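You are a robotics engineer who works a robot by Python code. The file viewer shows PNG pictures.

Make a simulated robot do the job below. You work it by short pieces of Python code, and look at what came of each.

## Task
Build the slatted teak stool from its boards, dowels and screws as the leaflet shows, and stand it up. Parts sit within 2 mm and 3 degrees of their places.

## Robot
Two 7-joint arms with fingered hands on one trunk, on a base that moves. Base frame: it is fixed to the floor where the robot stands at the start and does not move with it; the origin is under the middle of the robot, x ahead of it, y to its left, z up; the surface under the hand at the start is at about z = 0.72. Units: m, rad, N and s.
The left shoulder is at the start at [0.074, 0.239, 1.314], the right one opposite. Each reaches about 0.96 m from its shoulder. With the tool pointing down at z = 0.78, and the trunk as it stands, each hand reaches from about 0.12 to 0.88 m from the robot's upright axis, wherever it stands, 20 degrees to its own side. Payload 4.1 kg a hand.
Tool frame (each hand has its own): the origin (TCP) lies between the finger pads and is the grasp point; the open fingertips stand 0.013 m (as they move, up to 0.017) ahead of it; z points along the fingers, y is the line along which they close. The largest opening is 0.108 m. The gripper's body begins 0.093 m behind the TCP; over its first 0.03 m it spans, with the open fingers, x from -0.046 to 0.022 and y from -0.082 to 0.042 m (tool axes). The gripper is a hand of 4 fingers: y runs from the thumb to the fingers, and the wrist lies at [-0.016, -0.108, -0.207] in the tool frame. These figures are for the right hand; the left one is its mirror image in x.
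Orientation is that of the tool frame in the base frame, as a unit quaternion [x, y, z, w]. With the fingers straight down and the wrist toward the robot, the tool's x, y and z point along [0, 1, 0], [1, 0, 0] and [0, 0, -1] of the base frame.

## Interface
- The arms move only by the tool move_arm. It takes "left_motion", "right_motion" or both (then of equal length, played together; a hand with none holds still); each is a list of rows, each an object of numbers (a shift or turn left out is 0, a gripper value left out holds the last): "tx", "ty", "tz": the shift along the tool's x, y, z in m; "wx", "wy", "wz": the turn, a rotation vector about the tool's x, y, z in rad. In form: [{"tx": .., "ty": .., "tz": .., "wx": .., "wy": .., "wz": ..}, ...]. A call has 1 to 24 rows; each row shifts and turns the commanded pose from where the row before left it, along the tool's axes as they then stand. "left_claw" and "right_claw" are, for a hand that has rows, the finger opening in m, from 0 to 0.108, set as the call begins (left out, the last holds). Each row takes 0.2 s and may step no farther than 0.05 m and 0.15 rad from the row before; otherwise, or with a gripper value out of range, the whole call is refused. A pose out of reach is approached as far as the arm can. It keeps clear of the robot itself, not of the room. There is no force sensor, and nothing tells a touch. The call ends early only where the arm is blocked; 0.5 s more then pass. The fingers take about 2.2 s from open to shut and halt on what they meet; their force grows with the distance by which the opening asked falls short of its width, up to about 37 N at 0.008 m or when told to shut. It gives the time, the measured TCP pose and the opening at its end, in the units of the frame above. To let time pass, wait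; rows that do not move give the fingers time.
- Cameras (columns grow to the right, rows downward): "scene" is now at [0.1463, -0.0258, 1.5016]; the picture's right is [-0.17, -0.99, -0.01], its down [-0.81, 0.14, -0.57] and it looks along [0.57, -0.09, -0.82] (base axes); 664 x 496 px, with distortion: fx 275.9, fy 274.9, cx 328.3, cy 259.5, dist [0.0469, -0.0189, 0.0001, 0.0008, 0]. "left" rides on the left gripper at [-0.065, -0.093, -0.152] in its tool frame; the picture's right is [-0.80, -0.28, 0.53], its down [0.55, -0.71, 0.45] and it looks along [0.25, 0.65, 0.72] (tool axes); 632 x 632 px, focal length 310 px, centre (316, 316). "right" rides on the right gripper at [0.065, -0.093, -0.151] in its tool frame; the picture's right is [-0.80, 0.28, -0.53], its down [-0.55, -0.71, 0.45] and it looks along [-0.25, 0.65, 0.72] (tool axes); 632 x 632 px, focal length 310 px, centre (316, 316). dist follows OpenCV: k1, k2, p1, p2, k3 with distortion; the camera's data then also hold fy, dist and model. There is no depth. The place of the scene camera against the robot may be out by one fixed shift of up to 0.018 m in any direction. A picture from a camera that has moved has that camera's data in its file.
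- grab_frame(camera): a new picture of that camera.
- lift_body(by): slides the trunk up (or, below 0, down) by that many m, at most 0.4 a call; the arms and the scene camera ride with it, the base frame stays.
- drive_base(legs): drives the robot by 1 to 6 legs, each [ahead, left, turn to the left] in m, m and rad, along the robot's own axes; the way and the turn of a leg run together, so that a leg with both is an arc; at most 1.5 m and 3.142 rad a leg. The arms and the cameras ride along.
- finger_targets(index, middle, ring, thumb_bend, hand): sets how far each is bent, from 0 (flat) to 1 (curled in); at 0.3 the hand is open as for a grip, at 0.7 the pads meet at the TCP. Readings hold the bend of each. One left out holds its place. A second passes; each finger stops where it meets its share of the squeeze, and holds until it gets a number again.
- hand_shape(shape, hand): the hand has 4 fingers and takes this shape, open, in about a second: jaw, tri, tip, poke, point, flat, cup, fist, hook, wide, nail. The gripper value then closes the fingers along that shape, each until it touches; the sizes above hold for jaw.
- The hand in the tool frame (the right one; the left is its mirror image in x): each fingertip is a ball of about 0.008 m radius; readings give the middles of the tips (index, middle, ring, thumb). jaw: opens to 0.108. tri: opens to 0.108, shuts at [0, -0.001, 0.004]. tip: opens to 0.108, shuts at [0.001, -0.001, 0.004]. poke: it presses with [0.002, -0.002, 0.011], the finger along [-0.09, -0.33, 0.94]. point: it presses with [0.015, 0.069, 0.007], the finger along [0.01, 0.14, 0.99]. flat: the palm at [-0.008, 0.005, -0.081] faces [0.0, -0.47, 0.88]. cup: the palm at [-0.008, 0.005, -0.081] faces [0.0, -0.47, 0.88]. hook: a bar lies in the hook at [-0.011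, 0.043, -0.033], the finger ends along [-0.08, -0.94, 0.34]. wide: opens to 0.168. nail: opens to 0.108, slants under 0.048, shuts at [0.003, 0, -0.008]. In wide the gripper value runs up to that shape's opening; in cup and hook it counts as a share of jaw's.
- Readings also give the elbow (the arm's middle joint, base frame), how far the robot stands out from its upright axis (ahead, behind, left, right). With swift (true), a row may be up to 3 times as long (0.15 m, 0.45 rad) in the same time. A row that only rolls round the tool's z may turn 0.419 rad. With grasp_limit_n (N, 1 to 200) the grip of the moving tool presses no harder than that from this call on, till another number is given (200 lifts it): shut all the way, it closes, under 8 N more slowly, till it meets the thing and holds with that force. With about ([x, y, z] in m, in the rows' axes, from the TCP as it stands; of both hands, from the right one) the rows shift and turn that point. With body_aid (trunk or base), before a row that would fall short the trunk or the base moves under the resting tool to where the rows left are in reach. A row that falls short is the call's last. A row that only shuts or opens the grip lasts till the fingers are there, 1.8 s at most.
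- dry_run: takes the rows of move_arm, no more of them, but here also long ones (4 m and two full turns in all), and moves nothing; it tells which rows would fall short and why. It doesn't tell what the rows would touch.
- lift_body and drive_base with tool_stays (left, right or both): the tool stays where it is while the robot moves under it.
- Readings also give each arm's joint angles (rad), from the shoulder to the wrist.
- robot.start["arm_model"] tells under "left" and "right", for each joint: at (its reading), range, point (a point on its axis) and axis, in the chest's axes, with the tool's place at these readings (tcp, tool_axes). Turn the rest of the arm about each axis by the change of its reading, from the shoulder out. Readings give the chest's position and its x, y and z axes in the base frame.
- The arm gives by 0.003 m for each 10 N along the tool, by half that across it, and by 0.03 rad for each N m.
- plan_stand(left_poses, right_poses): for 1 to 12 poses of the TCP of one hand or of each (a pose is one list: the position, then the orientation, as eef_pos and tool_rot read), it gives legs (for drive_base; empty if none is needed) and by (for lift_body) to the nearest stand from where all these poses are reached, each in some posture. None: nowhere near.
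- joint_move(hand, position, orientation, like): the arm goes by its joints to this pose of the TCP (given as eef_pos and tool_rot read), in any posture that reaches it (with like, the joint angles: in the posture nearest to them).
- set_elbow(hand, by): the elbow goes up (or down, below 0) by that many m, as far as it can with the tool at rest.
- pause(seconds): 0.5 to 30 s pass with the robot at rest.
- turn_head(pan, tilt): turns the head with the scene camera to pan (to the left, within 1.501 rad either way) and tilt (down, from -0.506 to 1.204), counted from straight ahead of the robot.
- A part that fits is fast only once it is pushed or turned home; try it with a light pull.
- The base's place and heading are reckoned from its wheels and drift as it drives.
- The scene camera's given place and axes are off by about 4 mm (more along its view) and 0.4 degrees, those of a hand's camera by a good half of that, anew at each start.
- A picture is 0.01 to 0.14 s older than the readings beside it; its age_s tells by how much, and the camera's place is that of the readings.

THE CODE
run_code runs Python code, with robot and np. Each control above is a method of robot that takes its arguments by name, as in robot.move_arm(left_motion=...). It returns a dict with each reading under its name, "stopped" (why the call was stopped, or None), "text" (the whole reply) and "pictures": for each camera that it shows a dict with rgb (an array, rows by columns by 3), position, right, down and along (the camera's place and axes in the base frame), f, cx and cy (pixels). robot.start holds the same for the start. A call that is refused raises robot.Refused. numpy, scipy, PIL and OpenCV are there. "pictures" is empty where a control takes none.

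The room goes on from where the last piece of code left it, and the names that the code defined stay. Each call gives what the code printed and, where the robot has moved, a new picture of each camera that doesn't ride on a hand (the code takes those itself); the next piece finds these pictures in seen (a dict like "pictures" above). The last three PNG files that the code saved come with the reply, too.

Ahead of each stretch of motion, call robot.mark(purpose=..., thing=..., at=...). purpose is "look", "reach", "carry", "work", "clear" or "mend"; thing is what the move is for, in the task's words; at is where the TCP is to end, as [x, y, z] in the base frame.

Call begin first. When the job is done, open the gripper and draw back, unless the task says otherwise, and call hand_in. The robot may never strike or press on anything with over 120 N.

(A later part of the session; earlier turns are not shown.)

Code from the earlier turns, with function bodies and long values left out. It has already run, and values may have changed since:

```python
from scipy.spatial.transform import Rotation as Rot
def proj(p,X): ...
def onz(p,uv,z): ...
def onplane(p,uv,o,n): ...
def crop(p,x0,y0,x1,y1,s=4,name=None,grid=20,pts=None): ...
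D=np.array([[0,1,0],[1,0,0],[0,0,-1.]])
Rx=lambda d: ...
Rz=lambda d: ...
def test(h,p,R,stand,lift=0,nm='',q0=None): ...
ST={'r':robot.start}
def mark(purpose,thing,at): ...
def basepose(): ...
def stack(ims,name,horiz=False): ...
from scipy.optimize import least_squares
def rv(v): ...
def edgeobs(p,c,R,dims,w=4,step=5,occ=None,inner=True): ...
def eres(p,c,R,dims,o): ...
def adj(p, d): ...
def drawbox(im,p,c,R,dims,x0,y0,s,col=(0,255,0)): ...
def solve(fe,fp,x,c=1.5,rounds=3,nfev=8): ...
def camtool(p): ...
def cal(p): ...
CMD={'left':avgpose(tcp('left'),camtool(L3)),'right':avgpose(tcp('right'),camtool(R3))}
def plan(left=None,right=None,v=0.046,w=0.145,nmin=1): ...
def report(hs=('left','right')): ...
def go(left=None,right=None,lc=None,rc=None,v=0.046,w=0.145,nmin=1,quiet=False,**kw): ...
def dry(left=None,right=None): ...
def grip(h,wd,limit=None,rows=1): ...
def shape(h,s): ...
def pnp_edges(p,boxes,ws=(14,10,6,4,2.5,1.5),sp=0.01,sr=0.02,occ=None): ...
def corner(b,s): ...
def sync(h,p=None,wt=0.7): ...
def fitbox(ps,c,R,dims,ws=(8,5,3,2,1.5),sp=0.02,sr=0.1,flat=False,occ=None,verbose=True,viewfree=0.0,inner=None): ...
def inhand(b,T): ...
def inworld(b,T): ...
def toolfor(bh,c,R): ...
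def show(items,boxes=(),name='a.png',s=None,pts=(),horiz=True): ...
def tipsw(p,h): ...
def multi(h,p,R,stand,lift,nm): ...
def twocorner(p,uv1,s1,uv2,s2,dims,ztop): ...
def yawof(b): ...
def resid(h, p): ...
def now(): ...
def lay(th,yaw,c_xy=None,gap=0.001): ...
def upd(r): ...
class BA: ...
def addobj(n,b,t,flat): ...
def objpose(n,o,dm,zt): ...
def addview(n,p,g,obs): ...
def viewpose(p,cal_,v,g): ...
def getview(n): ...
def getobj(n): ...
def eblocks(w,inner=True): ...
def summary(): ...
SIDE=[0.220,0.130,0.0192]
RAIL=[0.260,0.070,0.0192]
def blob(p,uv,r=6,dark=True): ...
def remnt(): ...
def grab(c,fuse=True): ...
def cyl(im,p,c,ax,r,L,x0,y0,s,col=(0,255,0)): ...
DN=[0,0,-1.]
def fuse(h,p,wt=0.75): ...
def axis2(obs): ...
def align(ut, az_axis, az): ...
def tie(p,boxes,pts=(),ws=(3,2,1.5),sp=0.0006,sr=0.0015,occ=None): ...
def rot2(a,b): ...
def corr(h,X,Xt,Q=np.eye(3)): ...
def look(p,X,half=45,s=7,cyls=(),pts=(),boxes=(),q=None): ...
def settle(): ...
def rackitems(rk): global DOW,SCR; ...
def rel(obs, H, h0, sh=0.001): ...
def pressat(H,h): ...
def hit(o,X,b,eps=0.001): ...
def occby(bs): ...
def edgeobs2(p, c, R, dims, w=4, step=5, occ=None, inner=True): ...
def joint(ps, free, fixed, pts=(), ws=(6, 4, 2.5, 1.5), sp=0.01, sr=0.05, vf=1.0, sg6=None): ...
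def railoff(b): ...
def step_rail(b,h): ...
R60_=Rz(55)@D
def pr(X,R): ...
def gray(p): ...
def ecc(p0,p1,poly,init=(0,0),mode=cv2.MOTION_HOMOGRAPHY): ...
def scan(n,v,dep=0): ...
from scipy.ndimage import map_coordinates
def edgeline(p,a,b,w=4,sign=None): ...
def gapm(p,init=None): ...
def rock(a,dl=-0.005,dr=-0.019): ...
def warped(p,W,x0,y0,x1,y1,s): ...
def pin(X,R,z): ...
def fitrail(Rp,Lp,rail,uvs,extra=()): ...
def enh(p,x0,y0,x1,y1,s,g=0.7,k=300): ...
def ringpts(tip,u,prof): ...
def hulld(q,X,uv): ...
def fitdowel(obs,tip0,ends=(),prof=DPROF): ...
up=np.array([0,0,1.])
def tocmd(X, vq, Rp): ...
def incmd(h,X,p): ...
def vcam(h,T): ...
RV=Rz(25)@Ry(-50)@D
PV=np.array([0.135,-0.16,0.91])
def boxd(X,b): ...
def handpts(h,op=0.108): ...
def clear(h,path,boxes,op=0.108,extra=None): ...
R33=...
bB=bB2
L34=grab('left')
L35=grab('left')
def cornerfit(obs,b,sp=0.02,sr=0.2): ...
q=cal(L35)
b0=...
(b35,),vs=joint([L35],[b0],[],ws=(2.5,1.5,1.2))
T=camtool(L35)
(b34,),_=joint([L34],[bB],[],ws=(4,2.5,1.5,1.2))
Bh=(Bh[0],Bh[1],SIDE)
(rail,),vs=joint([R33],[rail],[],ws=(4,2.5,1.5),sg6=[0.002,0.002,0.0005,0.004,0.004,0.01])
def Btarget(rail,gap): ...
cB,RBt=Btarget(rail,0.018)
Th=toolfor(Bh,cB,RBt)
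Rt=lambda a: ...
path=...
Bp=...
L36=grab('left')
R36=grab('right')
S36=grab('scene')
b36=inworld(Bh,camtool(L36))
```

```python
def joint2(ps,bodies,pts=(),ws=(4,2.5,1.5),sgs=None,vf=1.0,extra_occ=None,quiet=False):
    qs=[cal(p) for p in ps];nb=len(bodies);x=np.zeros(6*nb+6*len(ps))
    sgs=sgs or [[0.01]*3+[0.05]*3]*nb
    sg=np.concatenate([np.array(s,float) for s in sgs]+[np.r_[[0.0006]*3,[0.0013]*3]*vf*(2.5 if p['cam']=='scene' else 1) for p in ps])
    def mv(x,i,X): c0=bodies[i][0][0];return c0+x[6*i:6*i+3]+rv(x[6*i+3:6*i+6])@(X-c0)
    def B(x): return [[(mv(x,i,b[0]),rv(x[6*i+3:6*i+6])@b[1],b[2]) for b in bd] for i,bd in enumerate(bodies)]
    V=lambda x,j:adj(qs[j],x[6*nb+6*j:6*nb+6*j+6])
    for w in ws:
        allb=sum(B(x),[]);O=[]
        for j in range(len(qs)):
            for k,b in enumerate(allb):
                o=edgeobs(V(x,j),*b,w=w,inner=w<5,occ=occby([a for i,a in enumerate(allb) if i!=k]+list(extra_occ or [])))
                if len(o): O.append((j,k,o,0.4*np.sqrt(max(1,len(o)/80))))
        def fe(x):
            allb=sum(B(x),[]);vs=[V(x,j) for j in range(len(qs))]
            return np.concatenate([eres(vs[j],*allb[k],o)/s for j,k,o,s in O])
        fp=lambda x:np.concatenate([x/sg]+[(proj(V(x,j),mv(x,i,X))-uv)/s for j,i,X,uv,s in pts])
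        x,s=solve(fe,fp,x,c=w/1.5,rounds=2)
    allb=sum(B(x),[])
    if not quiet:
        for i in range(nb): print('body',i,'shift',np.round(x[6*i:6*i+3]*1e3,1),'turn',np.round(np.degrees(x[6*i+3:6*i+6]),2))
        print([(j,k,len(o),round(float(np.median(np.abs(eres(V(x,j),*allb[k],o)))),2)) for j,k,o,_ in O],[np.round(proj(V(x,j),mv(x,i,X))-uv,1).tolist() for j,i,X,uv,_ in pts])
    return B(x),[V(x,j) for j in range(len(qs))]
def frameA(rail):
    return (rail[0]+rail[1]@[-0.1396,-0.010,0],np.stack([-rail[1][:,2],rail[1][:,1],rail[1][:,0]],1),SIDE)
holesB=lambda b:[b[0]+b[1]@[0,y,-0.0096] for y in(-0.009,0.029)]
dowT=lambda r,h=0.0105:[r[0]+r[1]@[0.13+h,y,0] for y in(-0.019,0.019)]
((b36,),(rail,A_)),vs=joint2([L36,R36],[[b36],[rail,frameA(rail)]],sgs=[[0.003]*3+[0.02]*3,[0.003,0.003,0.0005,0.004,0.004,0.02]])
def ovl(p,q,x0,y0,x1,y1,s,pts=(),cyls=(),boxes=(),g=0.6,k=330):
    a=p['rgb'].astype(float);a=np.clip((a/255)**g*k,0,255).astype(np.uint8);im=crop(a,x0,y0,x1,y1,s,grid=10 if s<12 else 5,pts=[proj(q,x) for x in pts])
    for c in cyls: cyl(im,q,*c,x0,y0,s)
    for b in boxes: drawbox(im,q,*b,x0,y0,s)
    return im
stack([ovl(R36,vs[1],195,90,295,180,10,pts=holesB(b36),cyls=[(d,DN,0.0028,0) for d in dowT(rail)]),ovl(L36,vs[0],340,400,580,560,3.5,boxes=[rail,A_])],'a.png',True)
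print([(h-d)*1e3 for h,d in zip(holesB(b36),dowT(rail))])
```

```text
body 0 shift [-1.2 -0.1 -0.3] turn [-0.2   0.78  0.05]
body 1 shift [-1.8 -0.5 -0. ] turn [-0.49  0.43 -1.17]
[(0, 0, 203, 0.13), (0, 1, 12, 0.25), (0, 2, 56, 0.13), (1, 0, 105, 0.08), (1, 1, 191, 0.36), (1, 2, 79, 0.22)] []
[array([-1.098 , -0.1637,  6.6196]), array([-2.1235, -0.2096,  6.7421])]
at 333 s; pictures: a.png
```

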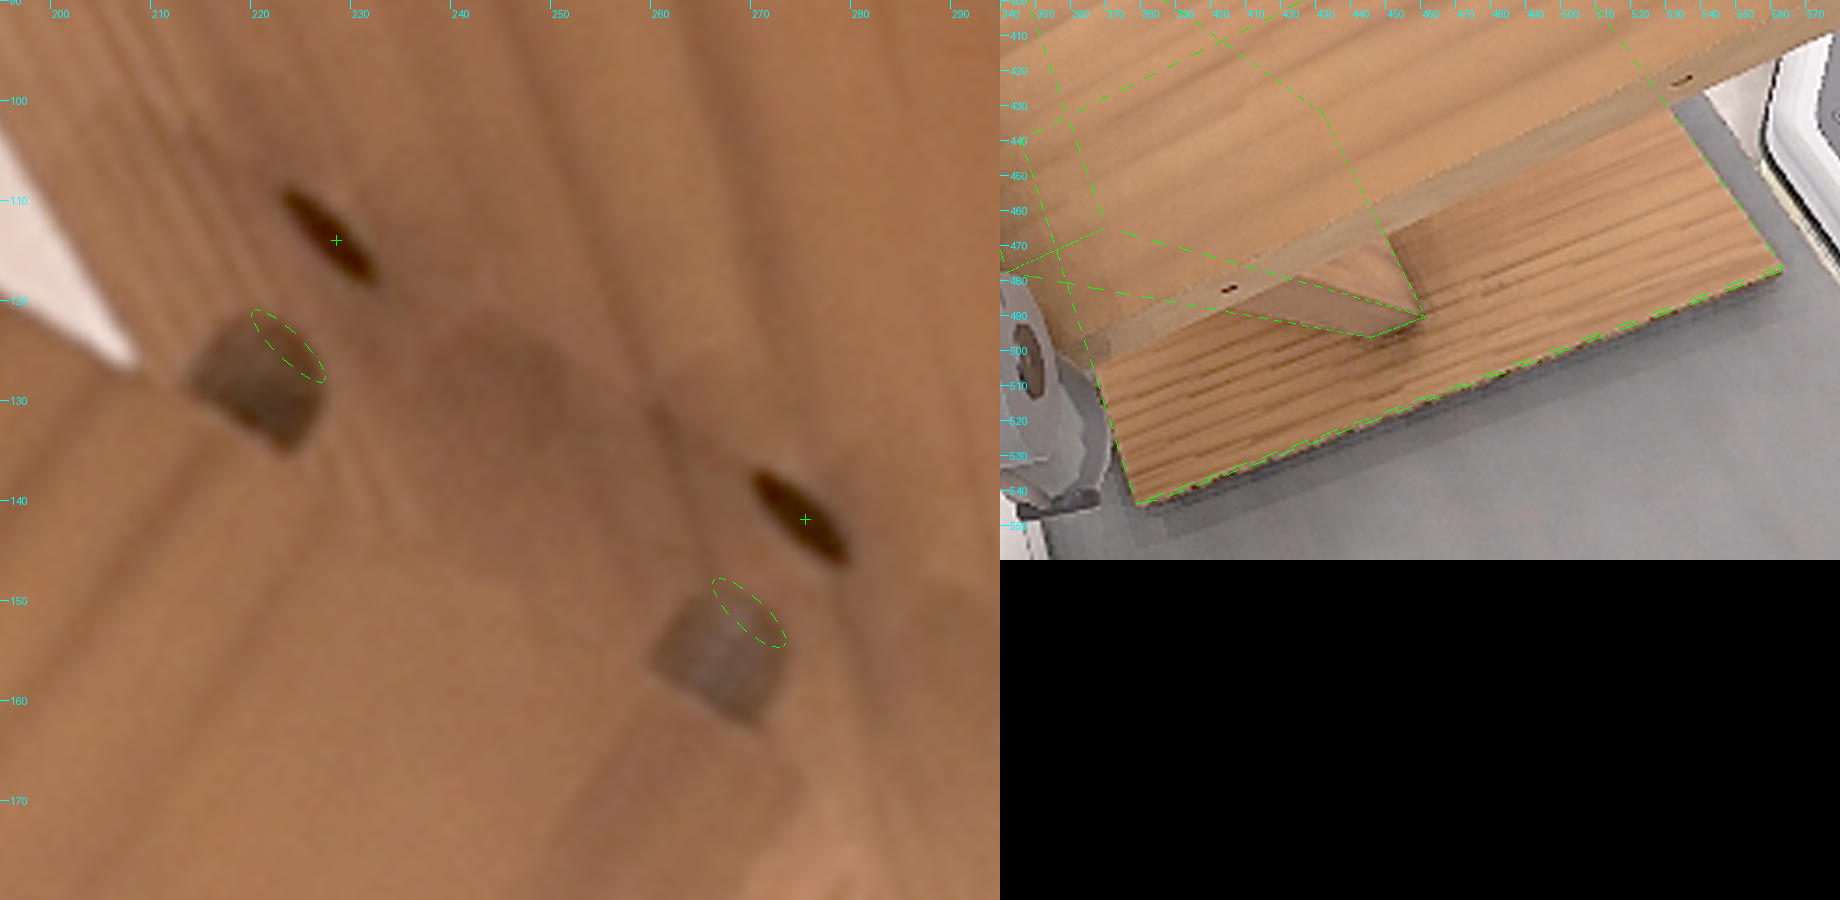

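```python
hb=[blob(R36,(275.1,141.8),8)[0],blob(R36,(228,113.6),8)[0]];print(hb)
dt=[np.array([269.1,151.7]),np.array([223.1,125.1])]
def rep(b,r):
    print('hole-dowel',[np.round((h-d)*1e3,2).tolist() for h,d in zip(holesB(b),dowT(r))],'rail axis',np.round(r[1][:,0],4),'yaw',round(np.degrees(np.arctan2(-r[1][0,1],r[1][1,1])),2),'B z',np.round(b[1][:,2],4),'yaw',round(yawof(b),2))
rail0=(np.array([0.1262,-0.040,0.8697]),Rz(2.2)@np.array([[0,0,-1.],[0,1,0],[1,0,0]]),RAIL)
def P_(b,r,j): return [(j,0,h,uv,0.25) for h,uv in zip(holesB(b),hb)]+[(j,1,d,uv,0.4) for d,uv in zip(dowT(r),dt)]
sB=[0.003]*3+[0.02]*3
((b1,),(r1,a1)),v1=joint2([L36,R36],[[b36],[rail0,frameA(rail0)]],P_(b36,rail0,1),sgs=[sB,[0.003,0.003,0.0005,0.001,0.001,0.02]],vf=1.5);rep(b1,r1)
((b2,),(r2,),(a2,)),v2=joint2([L36,R36],[[b36],[rail0],[frameA(rail0)]],P_(b36,rail0,1),sgs=[sB,[0.003,0.003,0.0005,0.005,0.005,0.02],[0.003,0.003,0.0003,0.0005,0.0005,0.02]],vf=1.5);rep(b2,r2);print(inhand(a2,(r2[0],r2[1])))
((b3,),(r3,),(a3,)),v3=joint2([L36,R36,S36],[[b36],[rail0],[frameA(rail0)]],P_(b36,rail0,1),sgs=[sB,[0.003,0.003,0.0005,0.005,0.005,0.02],[0.003,0.003,0.0003,0.0005,0.0005,0.02]],vf=2.5);rep(b3,r3);print(inhand(a3,(r3[0],r3[1])))
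show([(R36,(0,0,420,632),1.5)],boxes=[b2,r2,a2],name='a.png')
```

```text
[array([275.1454, 141.7943]), array([228.0956, 113.8288])]
body 0 shift [0.1 0.1 0.5] turn [ 0.2  -0.06  0.02]
body 1 shift [-0.3  0.8 -0.2] turn [-0.15  0.05 -0.41]
[(0, 0, 202, 0.13), (0, 1, 15, 0.26), (0, 2, 56, 0.19), (1, 0, 107, 0.08), (1, 1, 188, 0.53), (1, 2, 79, 0.14)] [[0.3, 0.0], [0.5, 0.1], [0.7, -0.1], [0.5, -0.5]]
hole-dowel [[-0.0, 0.66, 7.32], [-1.07, 0.61, 7.32]] rail axis [0.001  0.0025 1.    ] yaw 1.79 B z [0.0089 0.0032 1.    ] yaw 3.4
body 0 shift [-0.  -0.1  0.1] turn [ 0.12 -0.08  0.04]
body 1 shift [0.4 0.7 0.2] turn [-0.5   0.36 -1.05]
body 2 shift [-0.5 -0.7 -0.2] turn [ 0.    0.01 -0.33]
[(0, 0, 202, 0.11), (0, 1, 10, 0.29), (0, 2, 56, 0.11), (1, 0, 114, 0.08), (1, 1, 195, 0.13), (1, 2, 78, 0.09)] [[0.3, 0.1], [0.3, -0.1], [0.7, -0.4], [0.8, -0.1]]
hole-dowel [[-1.36, -0.33, 6.5], [-2.87, -0.39, 6.67]] rail axis [0.0064 0.0086 0.9999] yaw 1.15 B z [0.0086 0.0047 1.    ] yaw 3.43
(array([-0.1401, -0.0102, -0.0002]), array([[ 0.0065,  0.0084,  0.9999],
       [ 0.0126,  0.9999, -0.0085],
       [-0.9999,  0.0126,  0.0064]]), [0.22, 0.13, 0.0192])
body 0 shift [-0.  -0.5  0. ] turn [ 0.3  -0.18  0.08]
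body 1 shift [0.9 0.8 0.3] turn [-0.45  0.32 -1.07]
body 2 shift [ 0.3 -0.5 -0.2] turn [ 0.    0.01 -0.33]
[(0, 0, 202, 0.11), (0, 1, 10, 0.23), (0, 2, 56, 0.13), (1, 0, 117, 0.12), (1, 1, 195, 0.13), (1, 2, 78, 0.09), (2, 0, 38, 0.12), (2, 2, 25, 0.09)] [[0.2, 0.3], [0.2, -0.2], [0.7, -0.3], [0.8, -0.1]]
hole-dowel [[-1.76, -0.61, 6.24], [-3.31, -0.67, 6.49]] rail axis [0.0056 0.0077 1.    ] yaw 1.13 B z [0.0068 0.0015 1.    ] yaw 3.47
(array([-0.1402, -0.0102, -0.0004]), array([[ 0.0058,  0.0076,  1.    ],
       [ 0.013 ,  0.9999, -0.0077],
       [-0.9999,  0.013 ,  0.0057]]), [0.22, 0.13, 0.0192])
at 333 s; pictures: a.png
```

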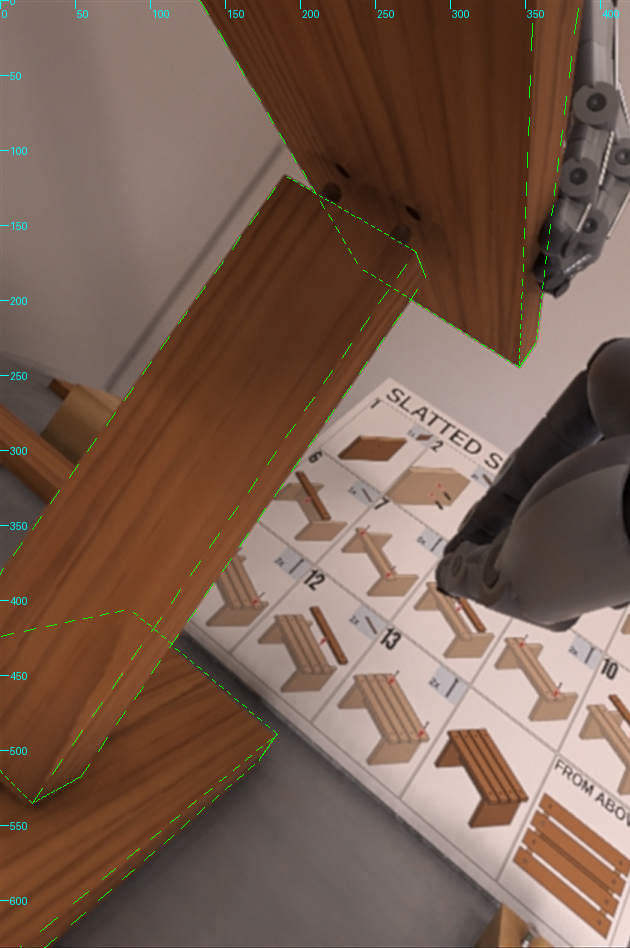

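```python
hm=np.mean(holesB(b1),0)
Q=Rz(-1.4)@rot2([0.0086,0.0035,1],up)
P1=corr('left',hm,hm+[0.00065,-0.0006,-0.005],Q)
go(left=[P1],nmin=4)
settle();L37=grab('left');R37=grab('right')
bb=(b1[0]+[0.0006,-0.0006,-0.005],Q@b1[1],SIDE)
((b1,),(r1,a1)),v1=joint2([L37,R37],[[bb],[r1,a1]],sgs=[sB,[0.003,0.003,0.0005,0.001,0.001,0.02]],vf=1.5);rep(b1,r1)
ovl(R37,v1[1],195,95,295,175,12,pts=holesB(b1),cyls=[(d,DN,0.0028,0) for d in dowT(r1)]).save('a.png')
```

```text
rows 4 t 336.5
left tcp [ 0.1191 -0.053   1.0245] off(mm) [-0.5 -0.2  1.3] rot(mrad) [-4. -6.  6.] grip 0.1283 q [ 0.62  0.42 -0.97  2.09  0.89 -1.28 -0.12]
body 0 shift [ 0.1 -0.5 -0.5] turn [-0.18 -1.19  0.02]
body 1 shift [-0.1  0.2  0.1] turn [-0.08  0.03  0.03]
[(0, 0, 213, 0.16), (0, 1, 16, 0.2), (0, 2, 56, 0.13), (1, 0, 115, 0.11), (1, 1, 194, 0.51), (1, 2, 79, 0.2)] []
hole-dowel [[0.8, -0.81, 1.71], [0.66, -0.82, 1.73]] rail axis [0.0015 0.0039 1.    ] yaw 1.82 B z [-0.0205  0.0028  0.9998] yaw 2.03
at 338 s; pictures: scene, a.png
```

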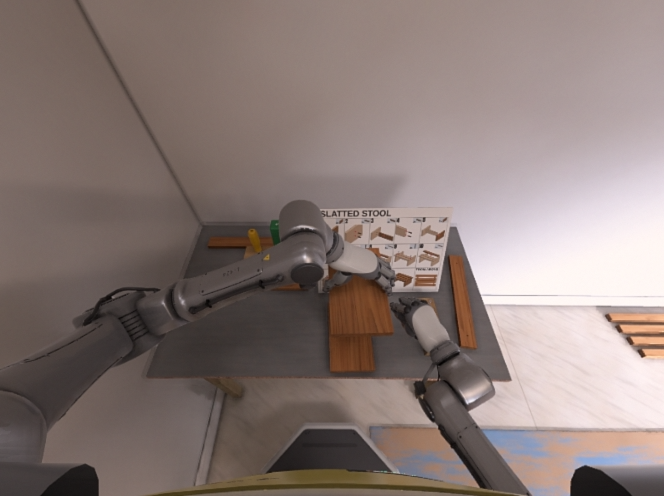

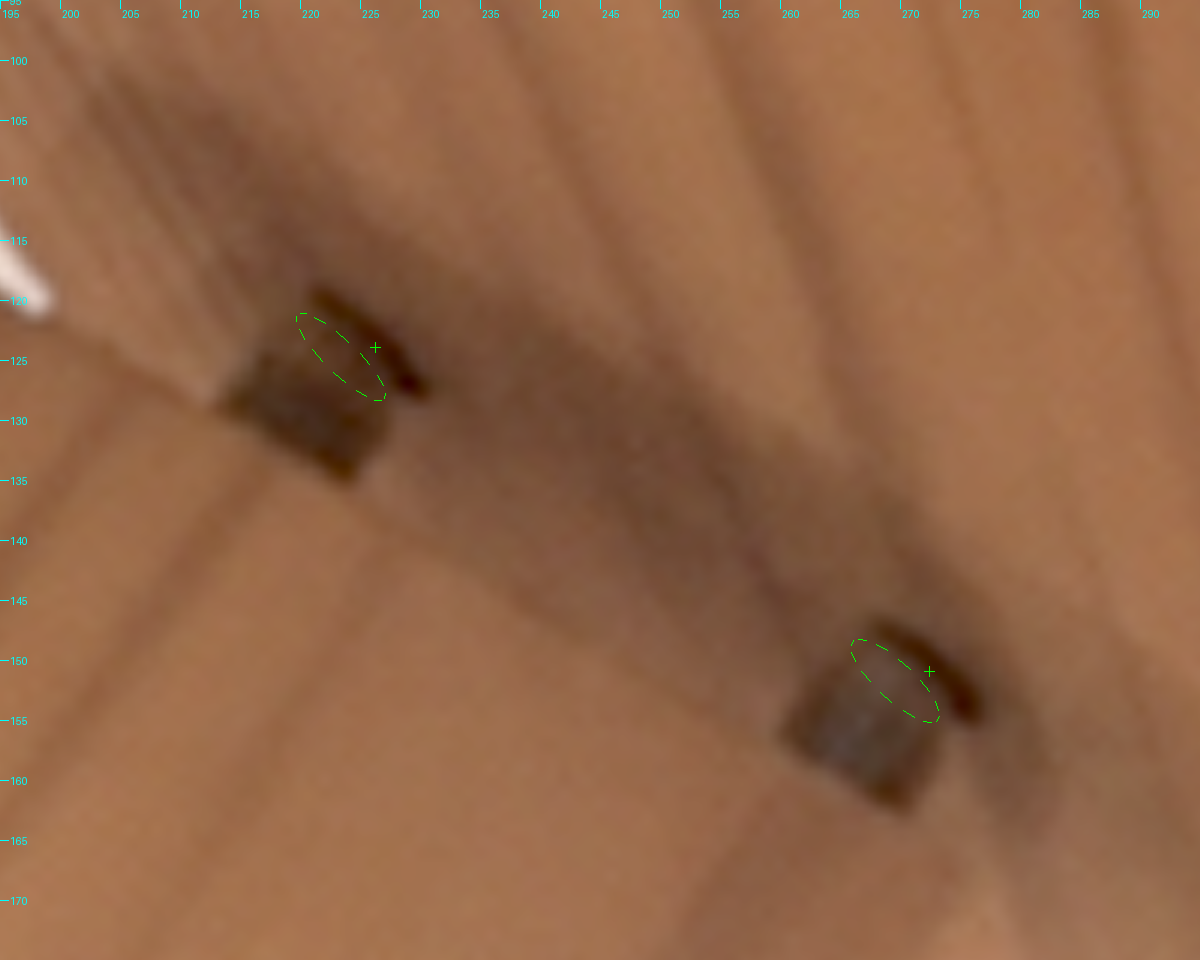

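```python
hm=np.mean(holesB(b1),0)
Q=rot2([-0.0205,0.002,1],up)
P1=corr('left',hm,hm+[-0.0006,0.0008,-0.0008],Q);P2=corr('left',hm,hm+[-0.0006,0.0008,-0.0075],Q)
go(left=[P1,P2],nmin=6)
settle();L38=grab('left');R38=grab('right');print(ST['r']['left_fingertips'])
bb=(b1[0]+[-0.0006,0.0008,-0.005],Q@b1[1],SIDE)
((b1,),(r1,a1)),v1=joint2([L38,R38],[[bb],[r1,a1]],sgs=[sB,[0.003,0.003,0.0005,0.003,0.003,0.02]],vf=1.5);rep(b1,r1)
ovl(R38,v1[1],195,95,295,175,12,pts=holesB(b1),cyls=[(d,DN,0.0028,0) for d in dowT(r1)]).save('b.png')
```

```text
rows 6 t 342.0
left tcp [ 0.1192 -0.053   1.0199] off(mm) [ 0.  -0.9  4.1] rot(mrad) [-4. -2.  3.] grip 0.1278 q [ 0.62  0.42 -0.97  2.07  0.92 -1.27 -0.13]
[[-0.0088, 0.0687, -0.0006], [0.0093, 0.0685, 0.0007], [0.0271, 0.0692, -0.0042], [0.0089, -0.0719, -0.0033]]
body 0 shift [ 0.2 -0.9  0.1] turn [-0.02  0.12 -0.26]
body 1 shift [ 0.5 -0.1  0.3] turn [-0.17  0.24 -0.04]
[(0, 0, 216, 0.17), (0, 1, 16, 0.3), (0, 2, 50, 0.09), (1, 0, 111, 0.09), (1, 1, 191, 0.38), (1, 2, 70, 0.26)] []
hole-dowel [[-0.9, -1.16, -3.63], [-0.89, -1.16, -3.42]] rail axis [0.0056 0.0068 1.    ] yaw 1.78 B z [0.002  0.0011 1.    ] yaw 1.76
at 344 s; pictures: scene, b.png
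```

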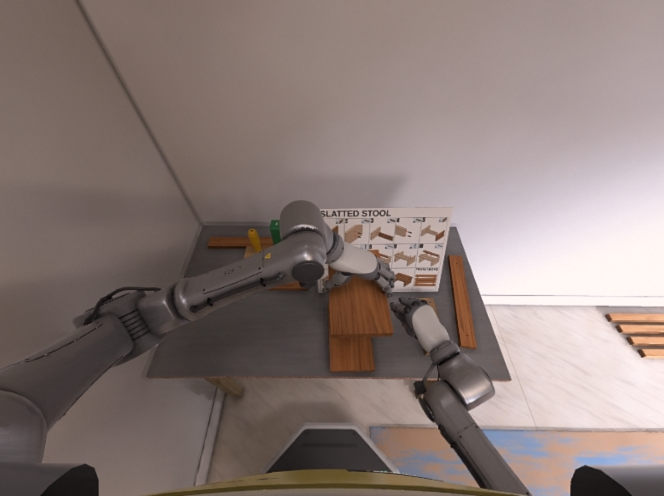

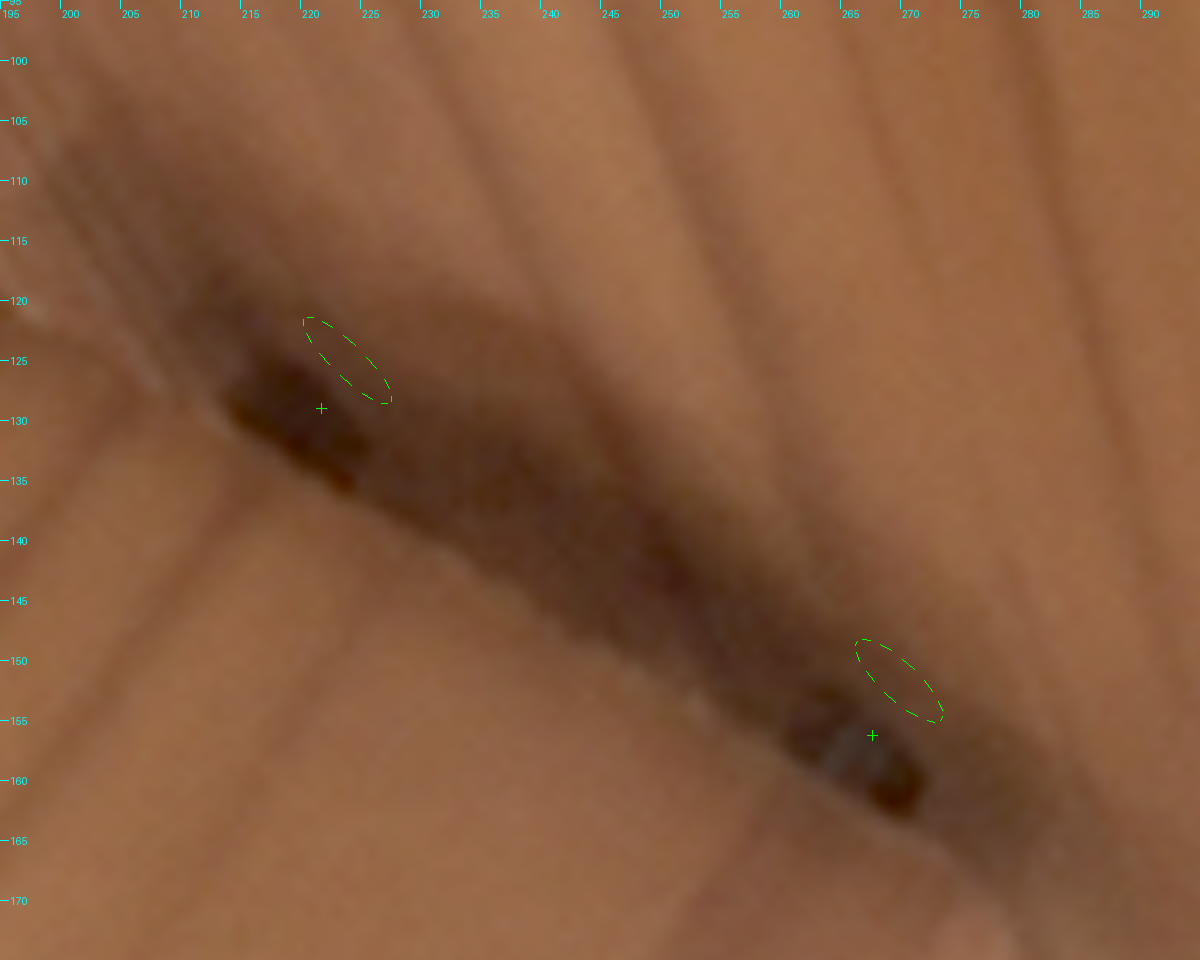

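```python
mark('work','side B: press onto the dowels',CMD['left'][0]+[0,0,-0.004])
p,R=CMD['left']
go(left=[(p+[0,0,-0.007],R)],nmin=4)
settle();L39=grab('left');R39=grab('right');print(ST['r']['left_fingertips'])
bb=(b1[0]+[0,0,-0.002],b1[1],SIDE)
((b1,),(r1,a1)),v1=joint2([L39,R39],[[bb],[r1,a1]],sgs=[sB,[0.003,0.003,0.0005,0.001,0.001,0.02]],vf=1.5);rep(b1,r1)
ovl(R39,v1[1],175,95,305,195,9,pts=holesB(b1),cyls=[(d,DN,0.0028,0) for d in dowT(r1)]).save('a.png')
RS=Rx(-90)@D
stand=basepose()
test('left',[0.125,-0.04,0.87],Rz(2)@RS,stand,0.1,'side',q0=np.array(ST['r']['left_joint angles']))
test('left',[0.125,0.07,0.9],Rz(2)@RS,stand,0.1,'side pre',q0=np.array(ST['r']['left_joint angles']))
```

```text
rows 4 t 345.5
left tcp [ 0.1183 -0.0524  1.0154] off(mm) [-0.9 -0.4  6.6] rot(mrad) [-6. -7.  3.] grip 0.1275 q [ 0.62  0.42 -0.97  2.07  0.92 -1.26 -0.14]
[[-0.0095, 0.069, -0.0011], [0.0093, 0.0685, 0.0007], [0.0276, 0.0691, -0.0047], [0.0089, -0.0719, -0.0033]]
body 0 shift [-0.4 -0.4 -0.4] turn [ 0.12 -0.18  0.05]
body 1 shift [ 0.2 -0.1 -0. ] turn [-0.03  0.04  0.08]
[(0, 0, 214, 0.16), (0, 1, 14, 0.33), (0, 2, 51, 0.11), (1, 0, 113, 0.1), (1, 1, 196, 0.37), (1, 2, 71, 0.23)] []
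hole-dowel [[-1.55, -1.51, -6.01], [-1.52, -1.51, -5.7]] rail axis [0.0063 0.0074 1.    ] yaw 1.86 B z [-0.0011 -0.001   1.    ] yaw 1.82
side left [-0.11  0.02 -0.27  1.41  1.89 -0.69 -0.41] err 0.000 0.00 margin 0.43 j2 elbow [-0.27  0.25  1.03]
side pre left [-0.17  0.16 -0.14  1.58  1.86 -0.81 -0.23] err 0.000 0.00 margin 0.56 j2 elbow [-0.3   0.31  1.03]
at 347 s; pictures: scene, a.png
```

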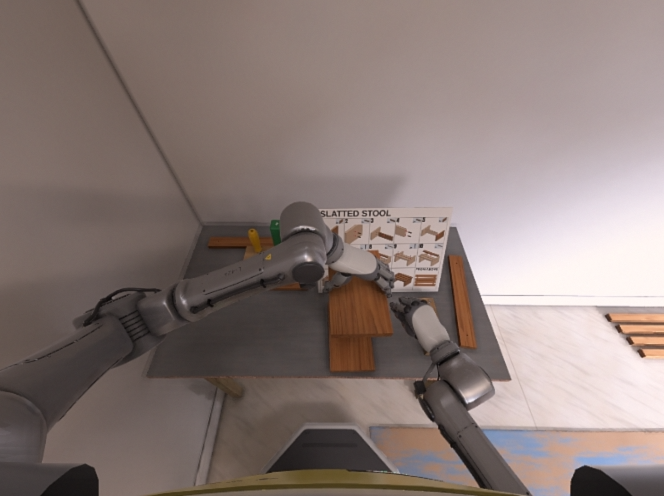

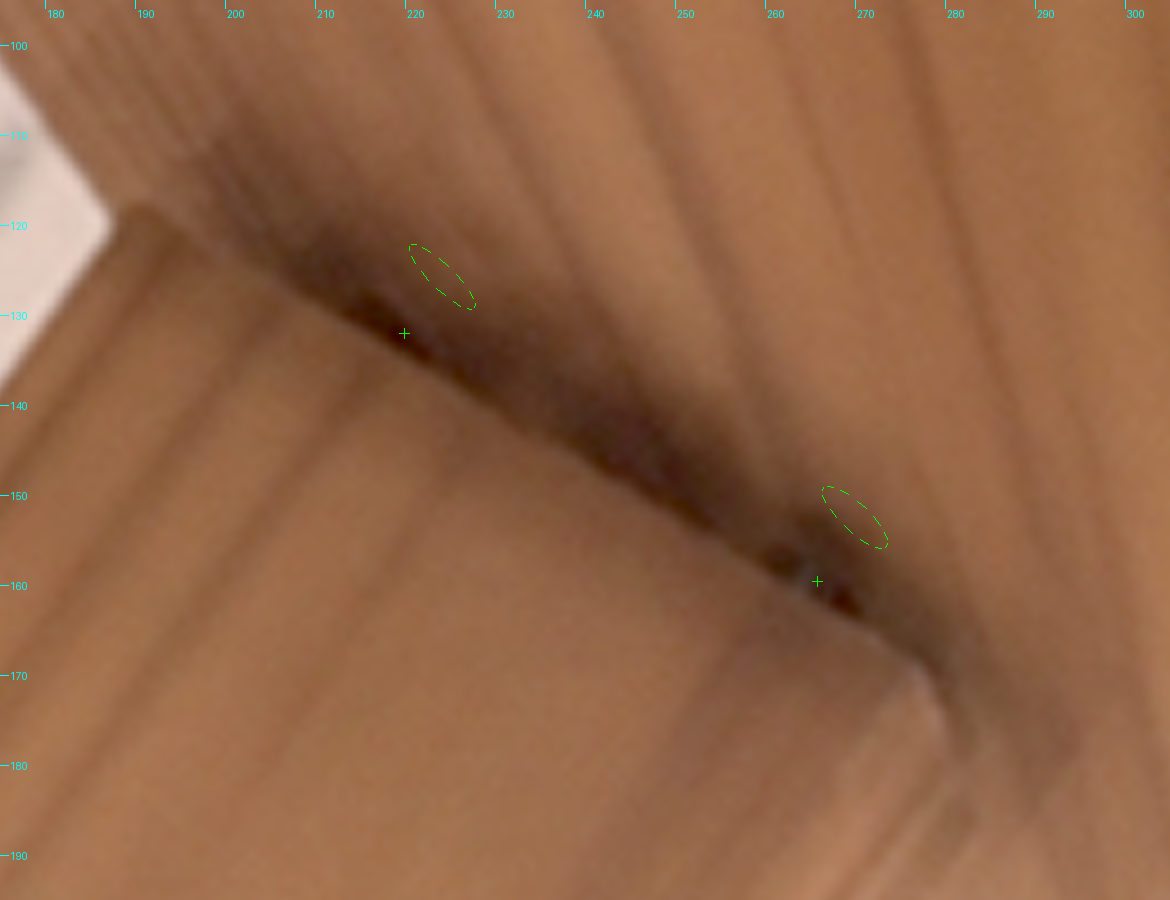

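```python
p,R=CMD['left'];RS=Rz(1.85)@Rx(-90)@D
railc=np.array([0.1257,-0.0405,0.8692])
PS=railc+Rz(1.85)@[0,0.0035,0.006]
def slp(R0,R1,t): return Rot.from_rotvec(Rot.from_matrix(R1@R0.T).as_rotvec()*t).as_matrix()@R0
mark('clear','side B',[0.12,0.1,1.05])
go(left=[(p+[0,0,0.007],R)],lc=0.155,nmin=3,quiet=True)
lp=[(np.array([0.119,-0.048,1.055]),R),(np.array([0.12,0.06,1.075]),slp(R,RS,0.12)),(np.array([0.122,0.135,1.0]),slp(R,RS,0.55)),(np.array([0.124,0.11,0.91]),slp(R,RS,0.92)),(PS+[-0.003,0.085,0.0],RS)]
rp=[(PV+[0,-0.02,0.02],RV),(np.array([0.135,-0.2,1.0]),slp(RV,R60_,0.5)),(np.array([0.13,-0.15,1.075]),slp(RV,R60_,0.9)),(np.array([0.125,-0.06,1.062]),R60_),(np.array([0.125,-0.044,1.047]),R60_)]
Bn=(np.array([0.126,-0.0505,1.0135]),Rz(1.85),SIDE)
print(clear('left',lp,[Bn,rail,A_],0.155),clear('right',rp,[Bn,rail],0.0))
ps,rs,n=plan(lp,rp);print(n,[round(min(np.linalg.norm((a[0]+handpts('left',0.155)@a[1].T)[:,None]-(b[0]+handpts('right',0)@b[1].T)[None],axis=2).ravel()),3) for a,b in zip(ps['left'],ps['right'])])
dry(lp,rp)
```

```text
[(np.float64(0.011), 0), (np.float64(0.031), 0), (np.float64(0.105), 59)] [(np.float64(0.012), 59), (np.float64(0.035), 59)]
22 [np.float64(0.048), np.float64(0.07), np.float64(0.109), np.float64(0.153), np.float64(0.174), np.float64(0.19), np.float64(0.205), np.float64(0.218), np.float64(0.231), np.float64(0.243), np.float64(0.252), np.float64(0.258), np.float64(0.259), np.float64(0.259), np.float64(0.259), np.float64(0.258), np.float64(0.252), np.float64(0.242), np.float64(0.233), np.float64(0.219), np.float64(0.204), np.float64(0.196)]
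22 every row is in reach
left fingertips at the last pose, as now bent (base frame): [[0.901, 0.022, 0.884], [0.902, 0.021, 0.865], [0.904, 0.023, 0.847], [0.806, 0.164, 0.864]]
right fingertips at the last pose, as now bent (base frame): [[0.77, 0.036, 1.042], [0.761, 0.025, 1.106], [0.758, 0.007, 1.114], [0.76, 0.036, 1.044]]
at 350 s; pictures: scene
```

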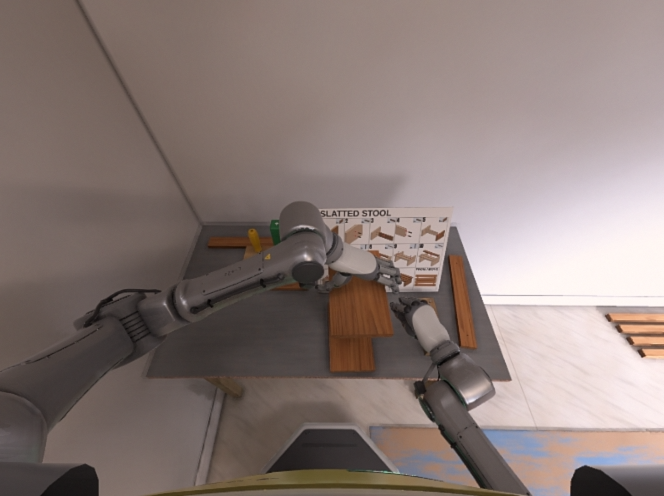

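```python
mark('reach','rail and side B',[0.125,-0.044,1.047])
go(lp,rp)
shape('left','jaw')
settle();L40=grab('left');R40=grab('right');fuse('left',L40,0.7);fuse('right',R40,0.7)
((b1,),(r1,a1)),v1=joint2([L40,R40],[[Bn],[(railc,rail0[1],RAIL),frameA((railc,rail0[1],RAIL))]],ws=(5,3,2,1.5),sgs=[sB,[0.003,0.003,0.0005,0.003,0.003,0.02]],vf=1.5);rep(b1,r1);print(r1[0],b1[0])
show([(L40,(0,0,632,632),1.3),(R40,(0,0,632,632),1.3)],boxes=[b1,r1,a1],name='a.png')
```

```text
rows 22 t 355.2
left tcp [0.1229 0.052  0.8746] off(mm) [ 0.4  4.1 -0.6] rot(mrad) [-0. -0.  4.] grip 0.1535 q [-0.13  0.19 -0.22  1.46  2.02 -0.76 -0.39]
right tcp [ 0.1253 -0.0451  1.0472] off(mm) [ 0.3 -1.1  0.2] rot(mrad) [-2.  2. -1.] grip 0.0001 q [ 0.59  0.78 -1.07  2.36  0.57 -1.2   0.55]
left jaw 0.1074 [[-0.0089, 0.0612, 0.0042], [0.0097, 0.0635, 0.0043], [0.0269, 0.0656, -0.0013], [0.0066, -0.0617, 0.0019]]
body 0 shift [-2.8  0.1  0.1] turn [0.07 0.09 0.13]
body 1 shift [-0.2 -2.3  0.5] turn [ 0.06  0.   -0.03]
[(0, 0, 138, 0.19), (0, 1, 153, 0.15), (0, 2, 108, 0.2), (1, 0, 204, 0.08)] []
hole-dowel [[-2.72, 2.48, -6.19], [-2.59, 2.49, -6.18]] rail axis [ 0.0001 -0.001   1.    ] yaw 2.17 B z [ 0.0015 -0.0011  1.    ] yaw 1.98
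[ 0.1255 -0.0428  0.8697] [ 0.1232 -0.0504  1.0136]
at 358 s; pictures: scene, a.png
```

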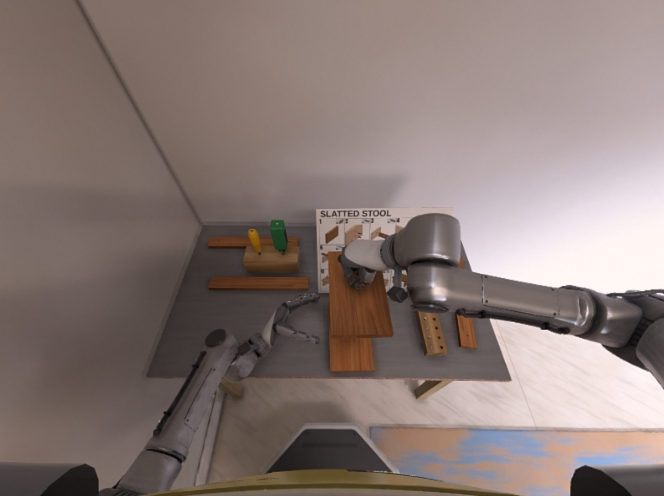

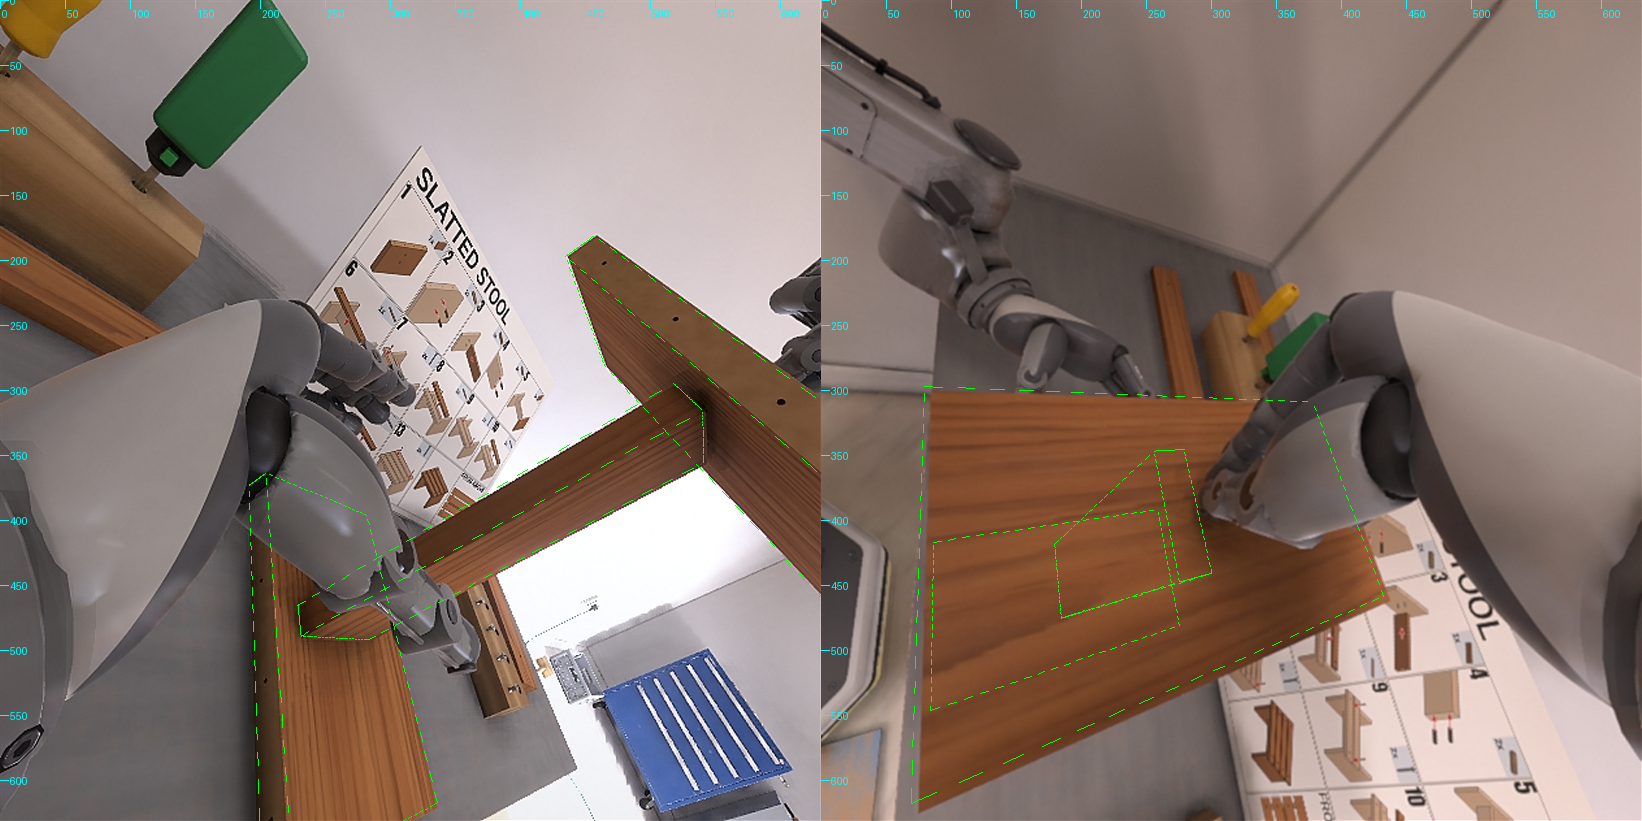

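```python
def frameB(rail,gap=0.0):
    c,R=Btarget(rail,gap);return (c,R,SIDE)
def frame(rail,gap=0.0): return [rail,frameA(rail),frameB(rail,gap)]
q=cal(R40);print(onz(q,(84,301),1.0232),onz(q,(76,623),1.0232),onz(q,(433,463),1.0232))
r_=(railc+[0,-0.002,0],rail0[1],RAIL)
(fr,),v1=joint2([L40,R40],[frame(r_,0.0044)],ws=(7,5,3,2,1.5),sgs=[[0.004,0.004,0.0005,0.002,0.002,0.02]],vf=2);print(fr[0])
stack([ovl(L40,v1[0],420,170,632,420,3.4,boxes=fr),ovl(R40,v1[1],50,280,450,632,2.4,boxes=fr[2:])],'a.png',True)
```

```text
[0.0129 0.0089 1.0232] [ 0.0176 -0.1213  1.0232] [ 0.2337 -0.1142  1.0232]
body 0 shift [-1.9  0.9  0.5] turn [ 0.1   0.02 -0.18]
[(0, 0, 145, 0.15), (0, 1, 108, 0.18), (0, 2, 131, 0.18), (1, 2, 203, 0.08)] []
(array([ 0.1238, -0.0416,  0.8697]), array([[ 0.0004, -0.0353, -0.9994],
       [-0.0017,  0.9994, -0.0353],
       [ 1.    ,  0.0017,  0.0003]]), [0.26, 0.07, 0.0192])
at 358 s; pictures: a.png
```

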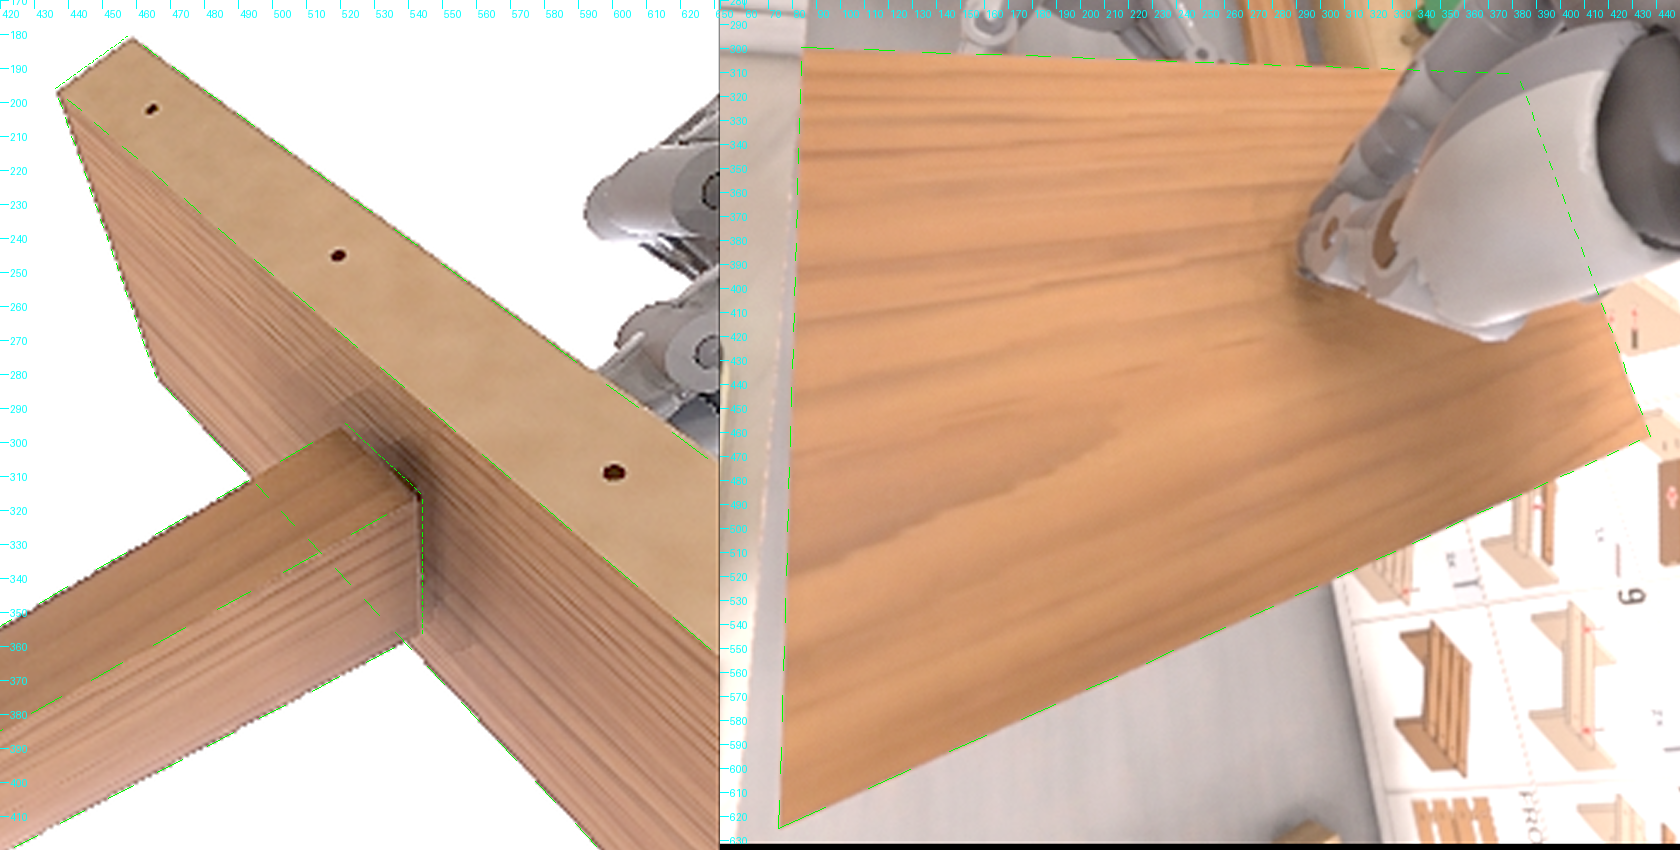

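```python
rail=fr[0];topc=rail[0]+rail[1]@[0.13,0,0]
Pc=np.array([topc[0]-0.0005,topc[1]-0.004,1.0316])
mark('work','side B: press home',Pc)
go(right=[(Pc+[0,0,0.007],R60_),(Pc+[0,0,-0.0215],R60_)],v=0.007)
settle();L41=grab('left');R41=grab('right')
def Bdrop(p):
    q=cal(p);out=[]
    for uv in((464.6,202),(519.5,245),(600.7,308.7)):
        X=onplane(cal(L40),blob(L40,uv,6)[0],fr[2][0]+fr[2][1]@[0,0.065,0],fr[2][1][:,1])
        best=min(np.arange(0,0.007,0.0005),key=lambda d:map_coordinates(gray(p),proj(q,X-[0,0,d])[::-1,None],order=1)[0])
        u=blob(p,proj(q,X-[0,0,best]),6)[0];out.append((X-onplane(q,u,X,fr[2][1][:,1]))*1e3)
    print(np.round(out,2).tolist())
Bdrop(L41)
stack([ovl(L40,v1[0],500,270,570,370,8),ovl(L41,v1[0],500,270,570,370,8)],'a.png',True)
```

```text
rows 7 t 360.5
right tcp [ 0.1238 -0.044   1.0321] off(mm) [ 0.4  1.8 22. ] rot(mrad) [ 8. -9.  8.] grip 0.0001 q [ 0.57  0.78 -1.08  2.32  0.55 -1.16  0.52]
[[-0.97, -0.04, 4.58], [-1.0, -0.04, 4.81], [-0.79, -0.04, 4.82]]
at 361 s; pictures: scene, a.png
```

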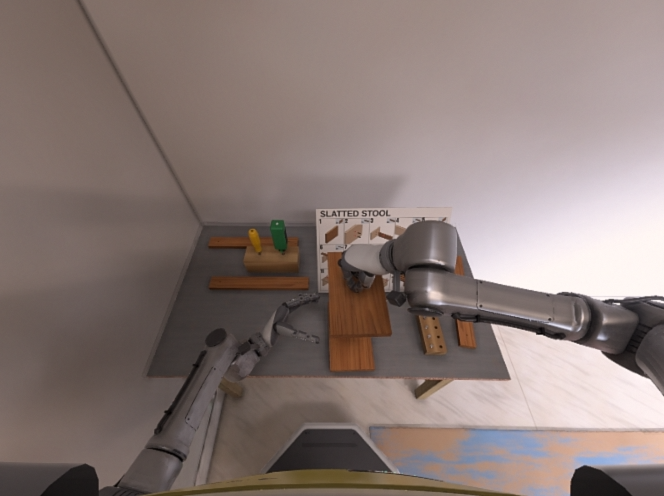

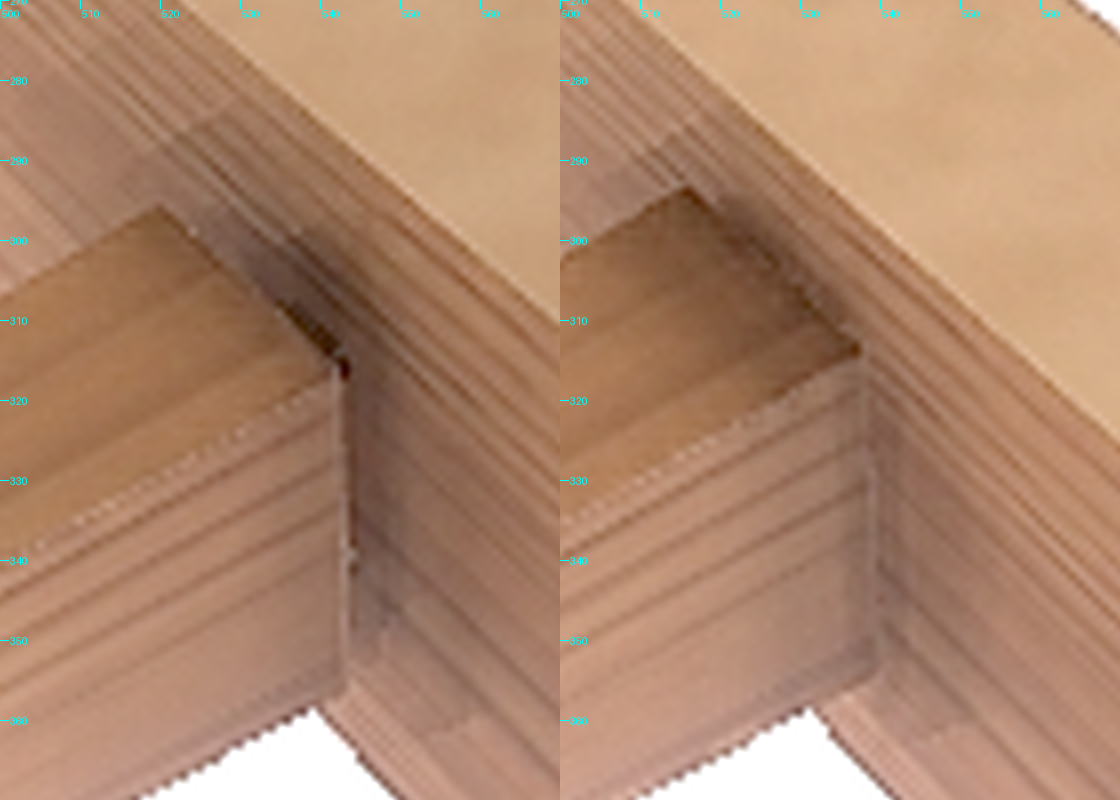

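```python
def gapB(Lp,gap0,rail):
    fr_=frame(rail,gap0)
    ((r,a),(b,)),v=joint2([Lp],[fr_[:2],fr_[2:]],ws=(5,3,2,1.5,1.2),sgs=[[0.003,0.003,0.001,0.01,0.01,0.02]]*2,vf=0.3,quiet=True)
    ih=inhand(b,(r[0],r[1]));print('B in rail frame',np.round(ih[0]*1e3,2),'gap',round((ih[0][0]-0.1396)*1e3,2),'tilt',np.round(ih[1][:,2],4))
    return r,a,b,v[0]
o40=gapB(L40,0.0044,rail);o41=gapB(L41,0,rail)
def relcorner(Lp,q,cuv):
    # height of B's pilot holes over the rail's near top corner
    c=onplane(q,cuv,rail[0]+rail[1]@[0,0.035,0],rail[1][:,1]);out=[]
    for s in(0.0875,0.0293,-0.0293):
        X=o41[2][0]+o41[2][1]@[s,0.065,0]+[0,0,0.0045*(Lp is L40)];u=blob(Lp,proj(q,X),7)[0];out.append(onplane(q,u,X,o41[2][1][:,1])[2]-c[2])
    print(np.round(np.array(out)*1e3-9.6,2))
relcorner(L40,o40[3],(542,316));relcorner(L41,o41[3],(537.7,313.7))
ovl(L41,o41[3],420,170,632,420,4,boxes=o41[:3]).save('b.png')
```

```text
B in rail frame [143.22  -5.26   5.45] gap 3.62 tilt [ 1.      0.003  -0.0036]
B in rail frame [138.87  -4.51   5.95] gap -0.73 tilt [ 1.      0.0061 -0.0008]
[3.07 3.32 3.47]
[-1.29 -1.26 -1.05]
at 361 s; pictures: b.png
```

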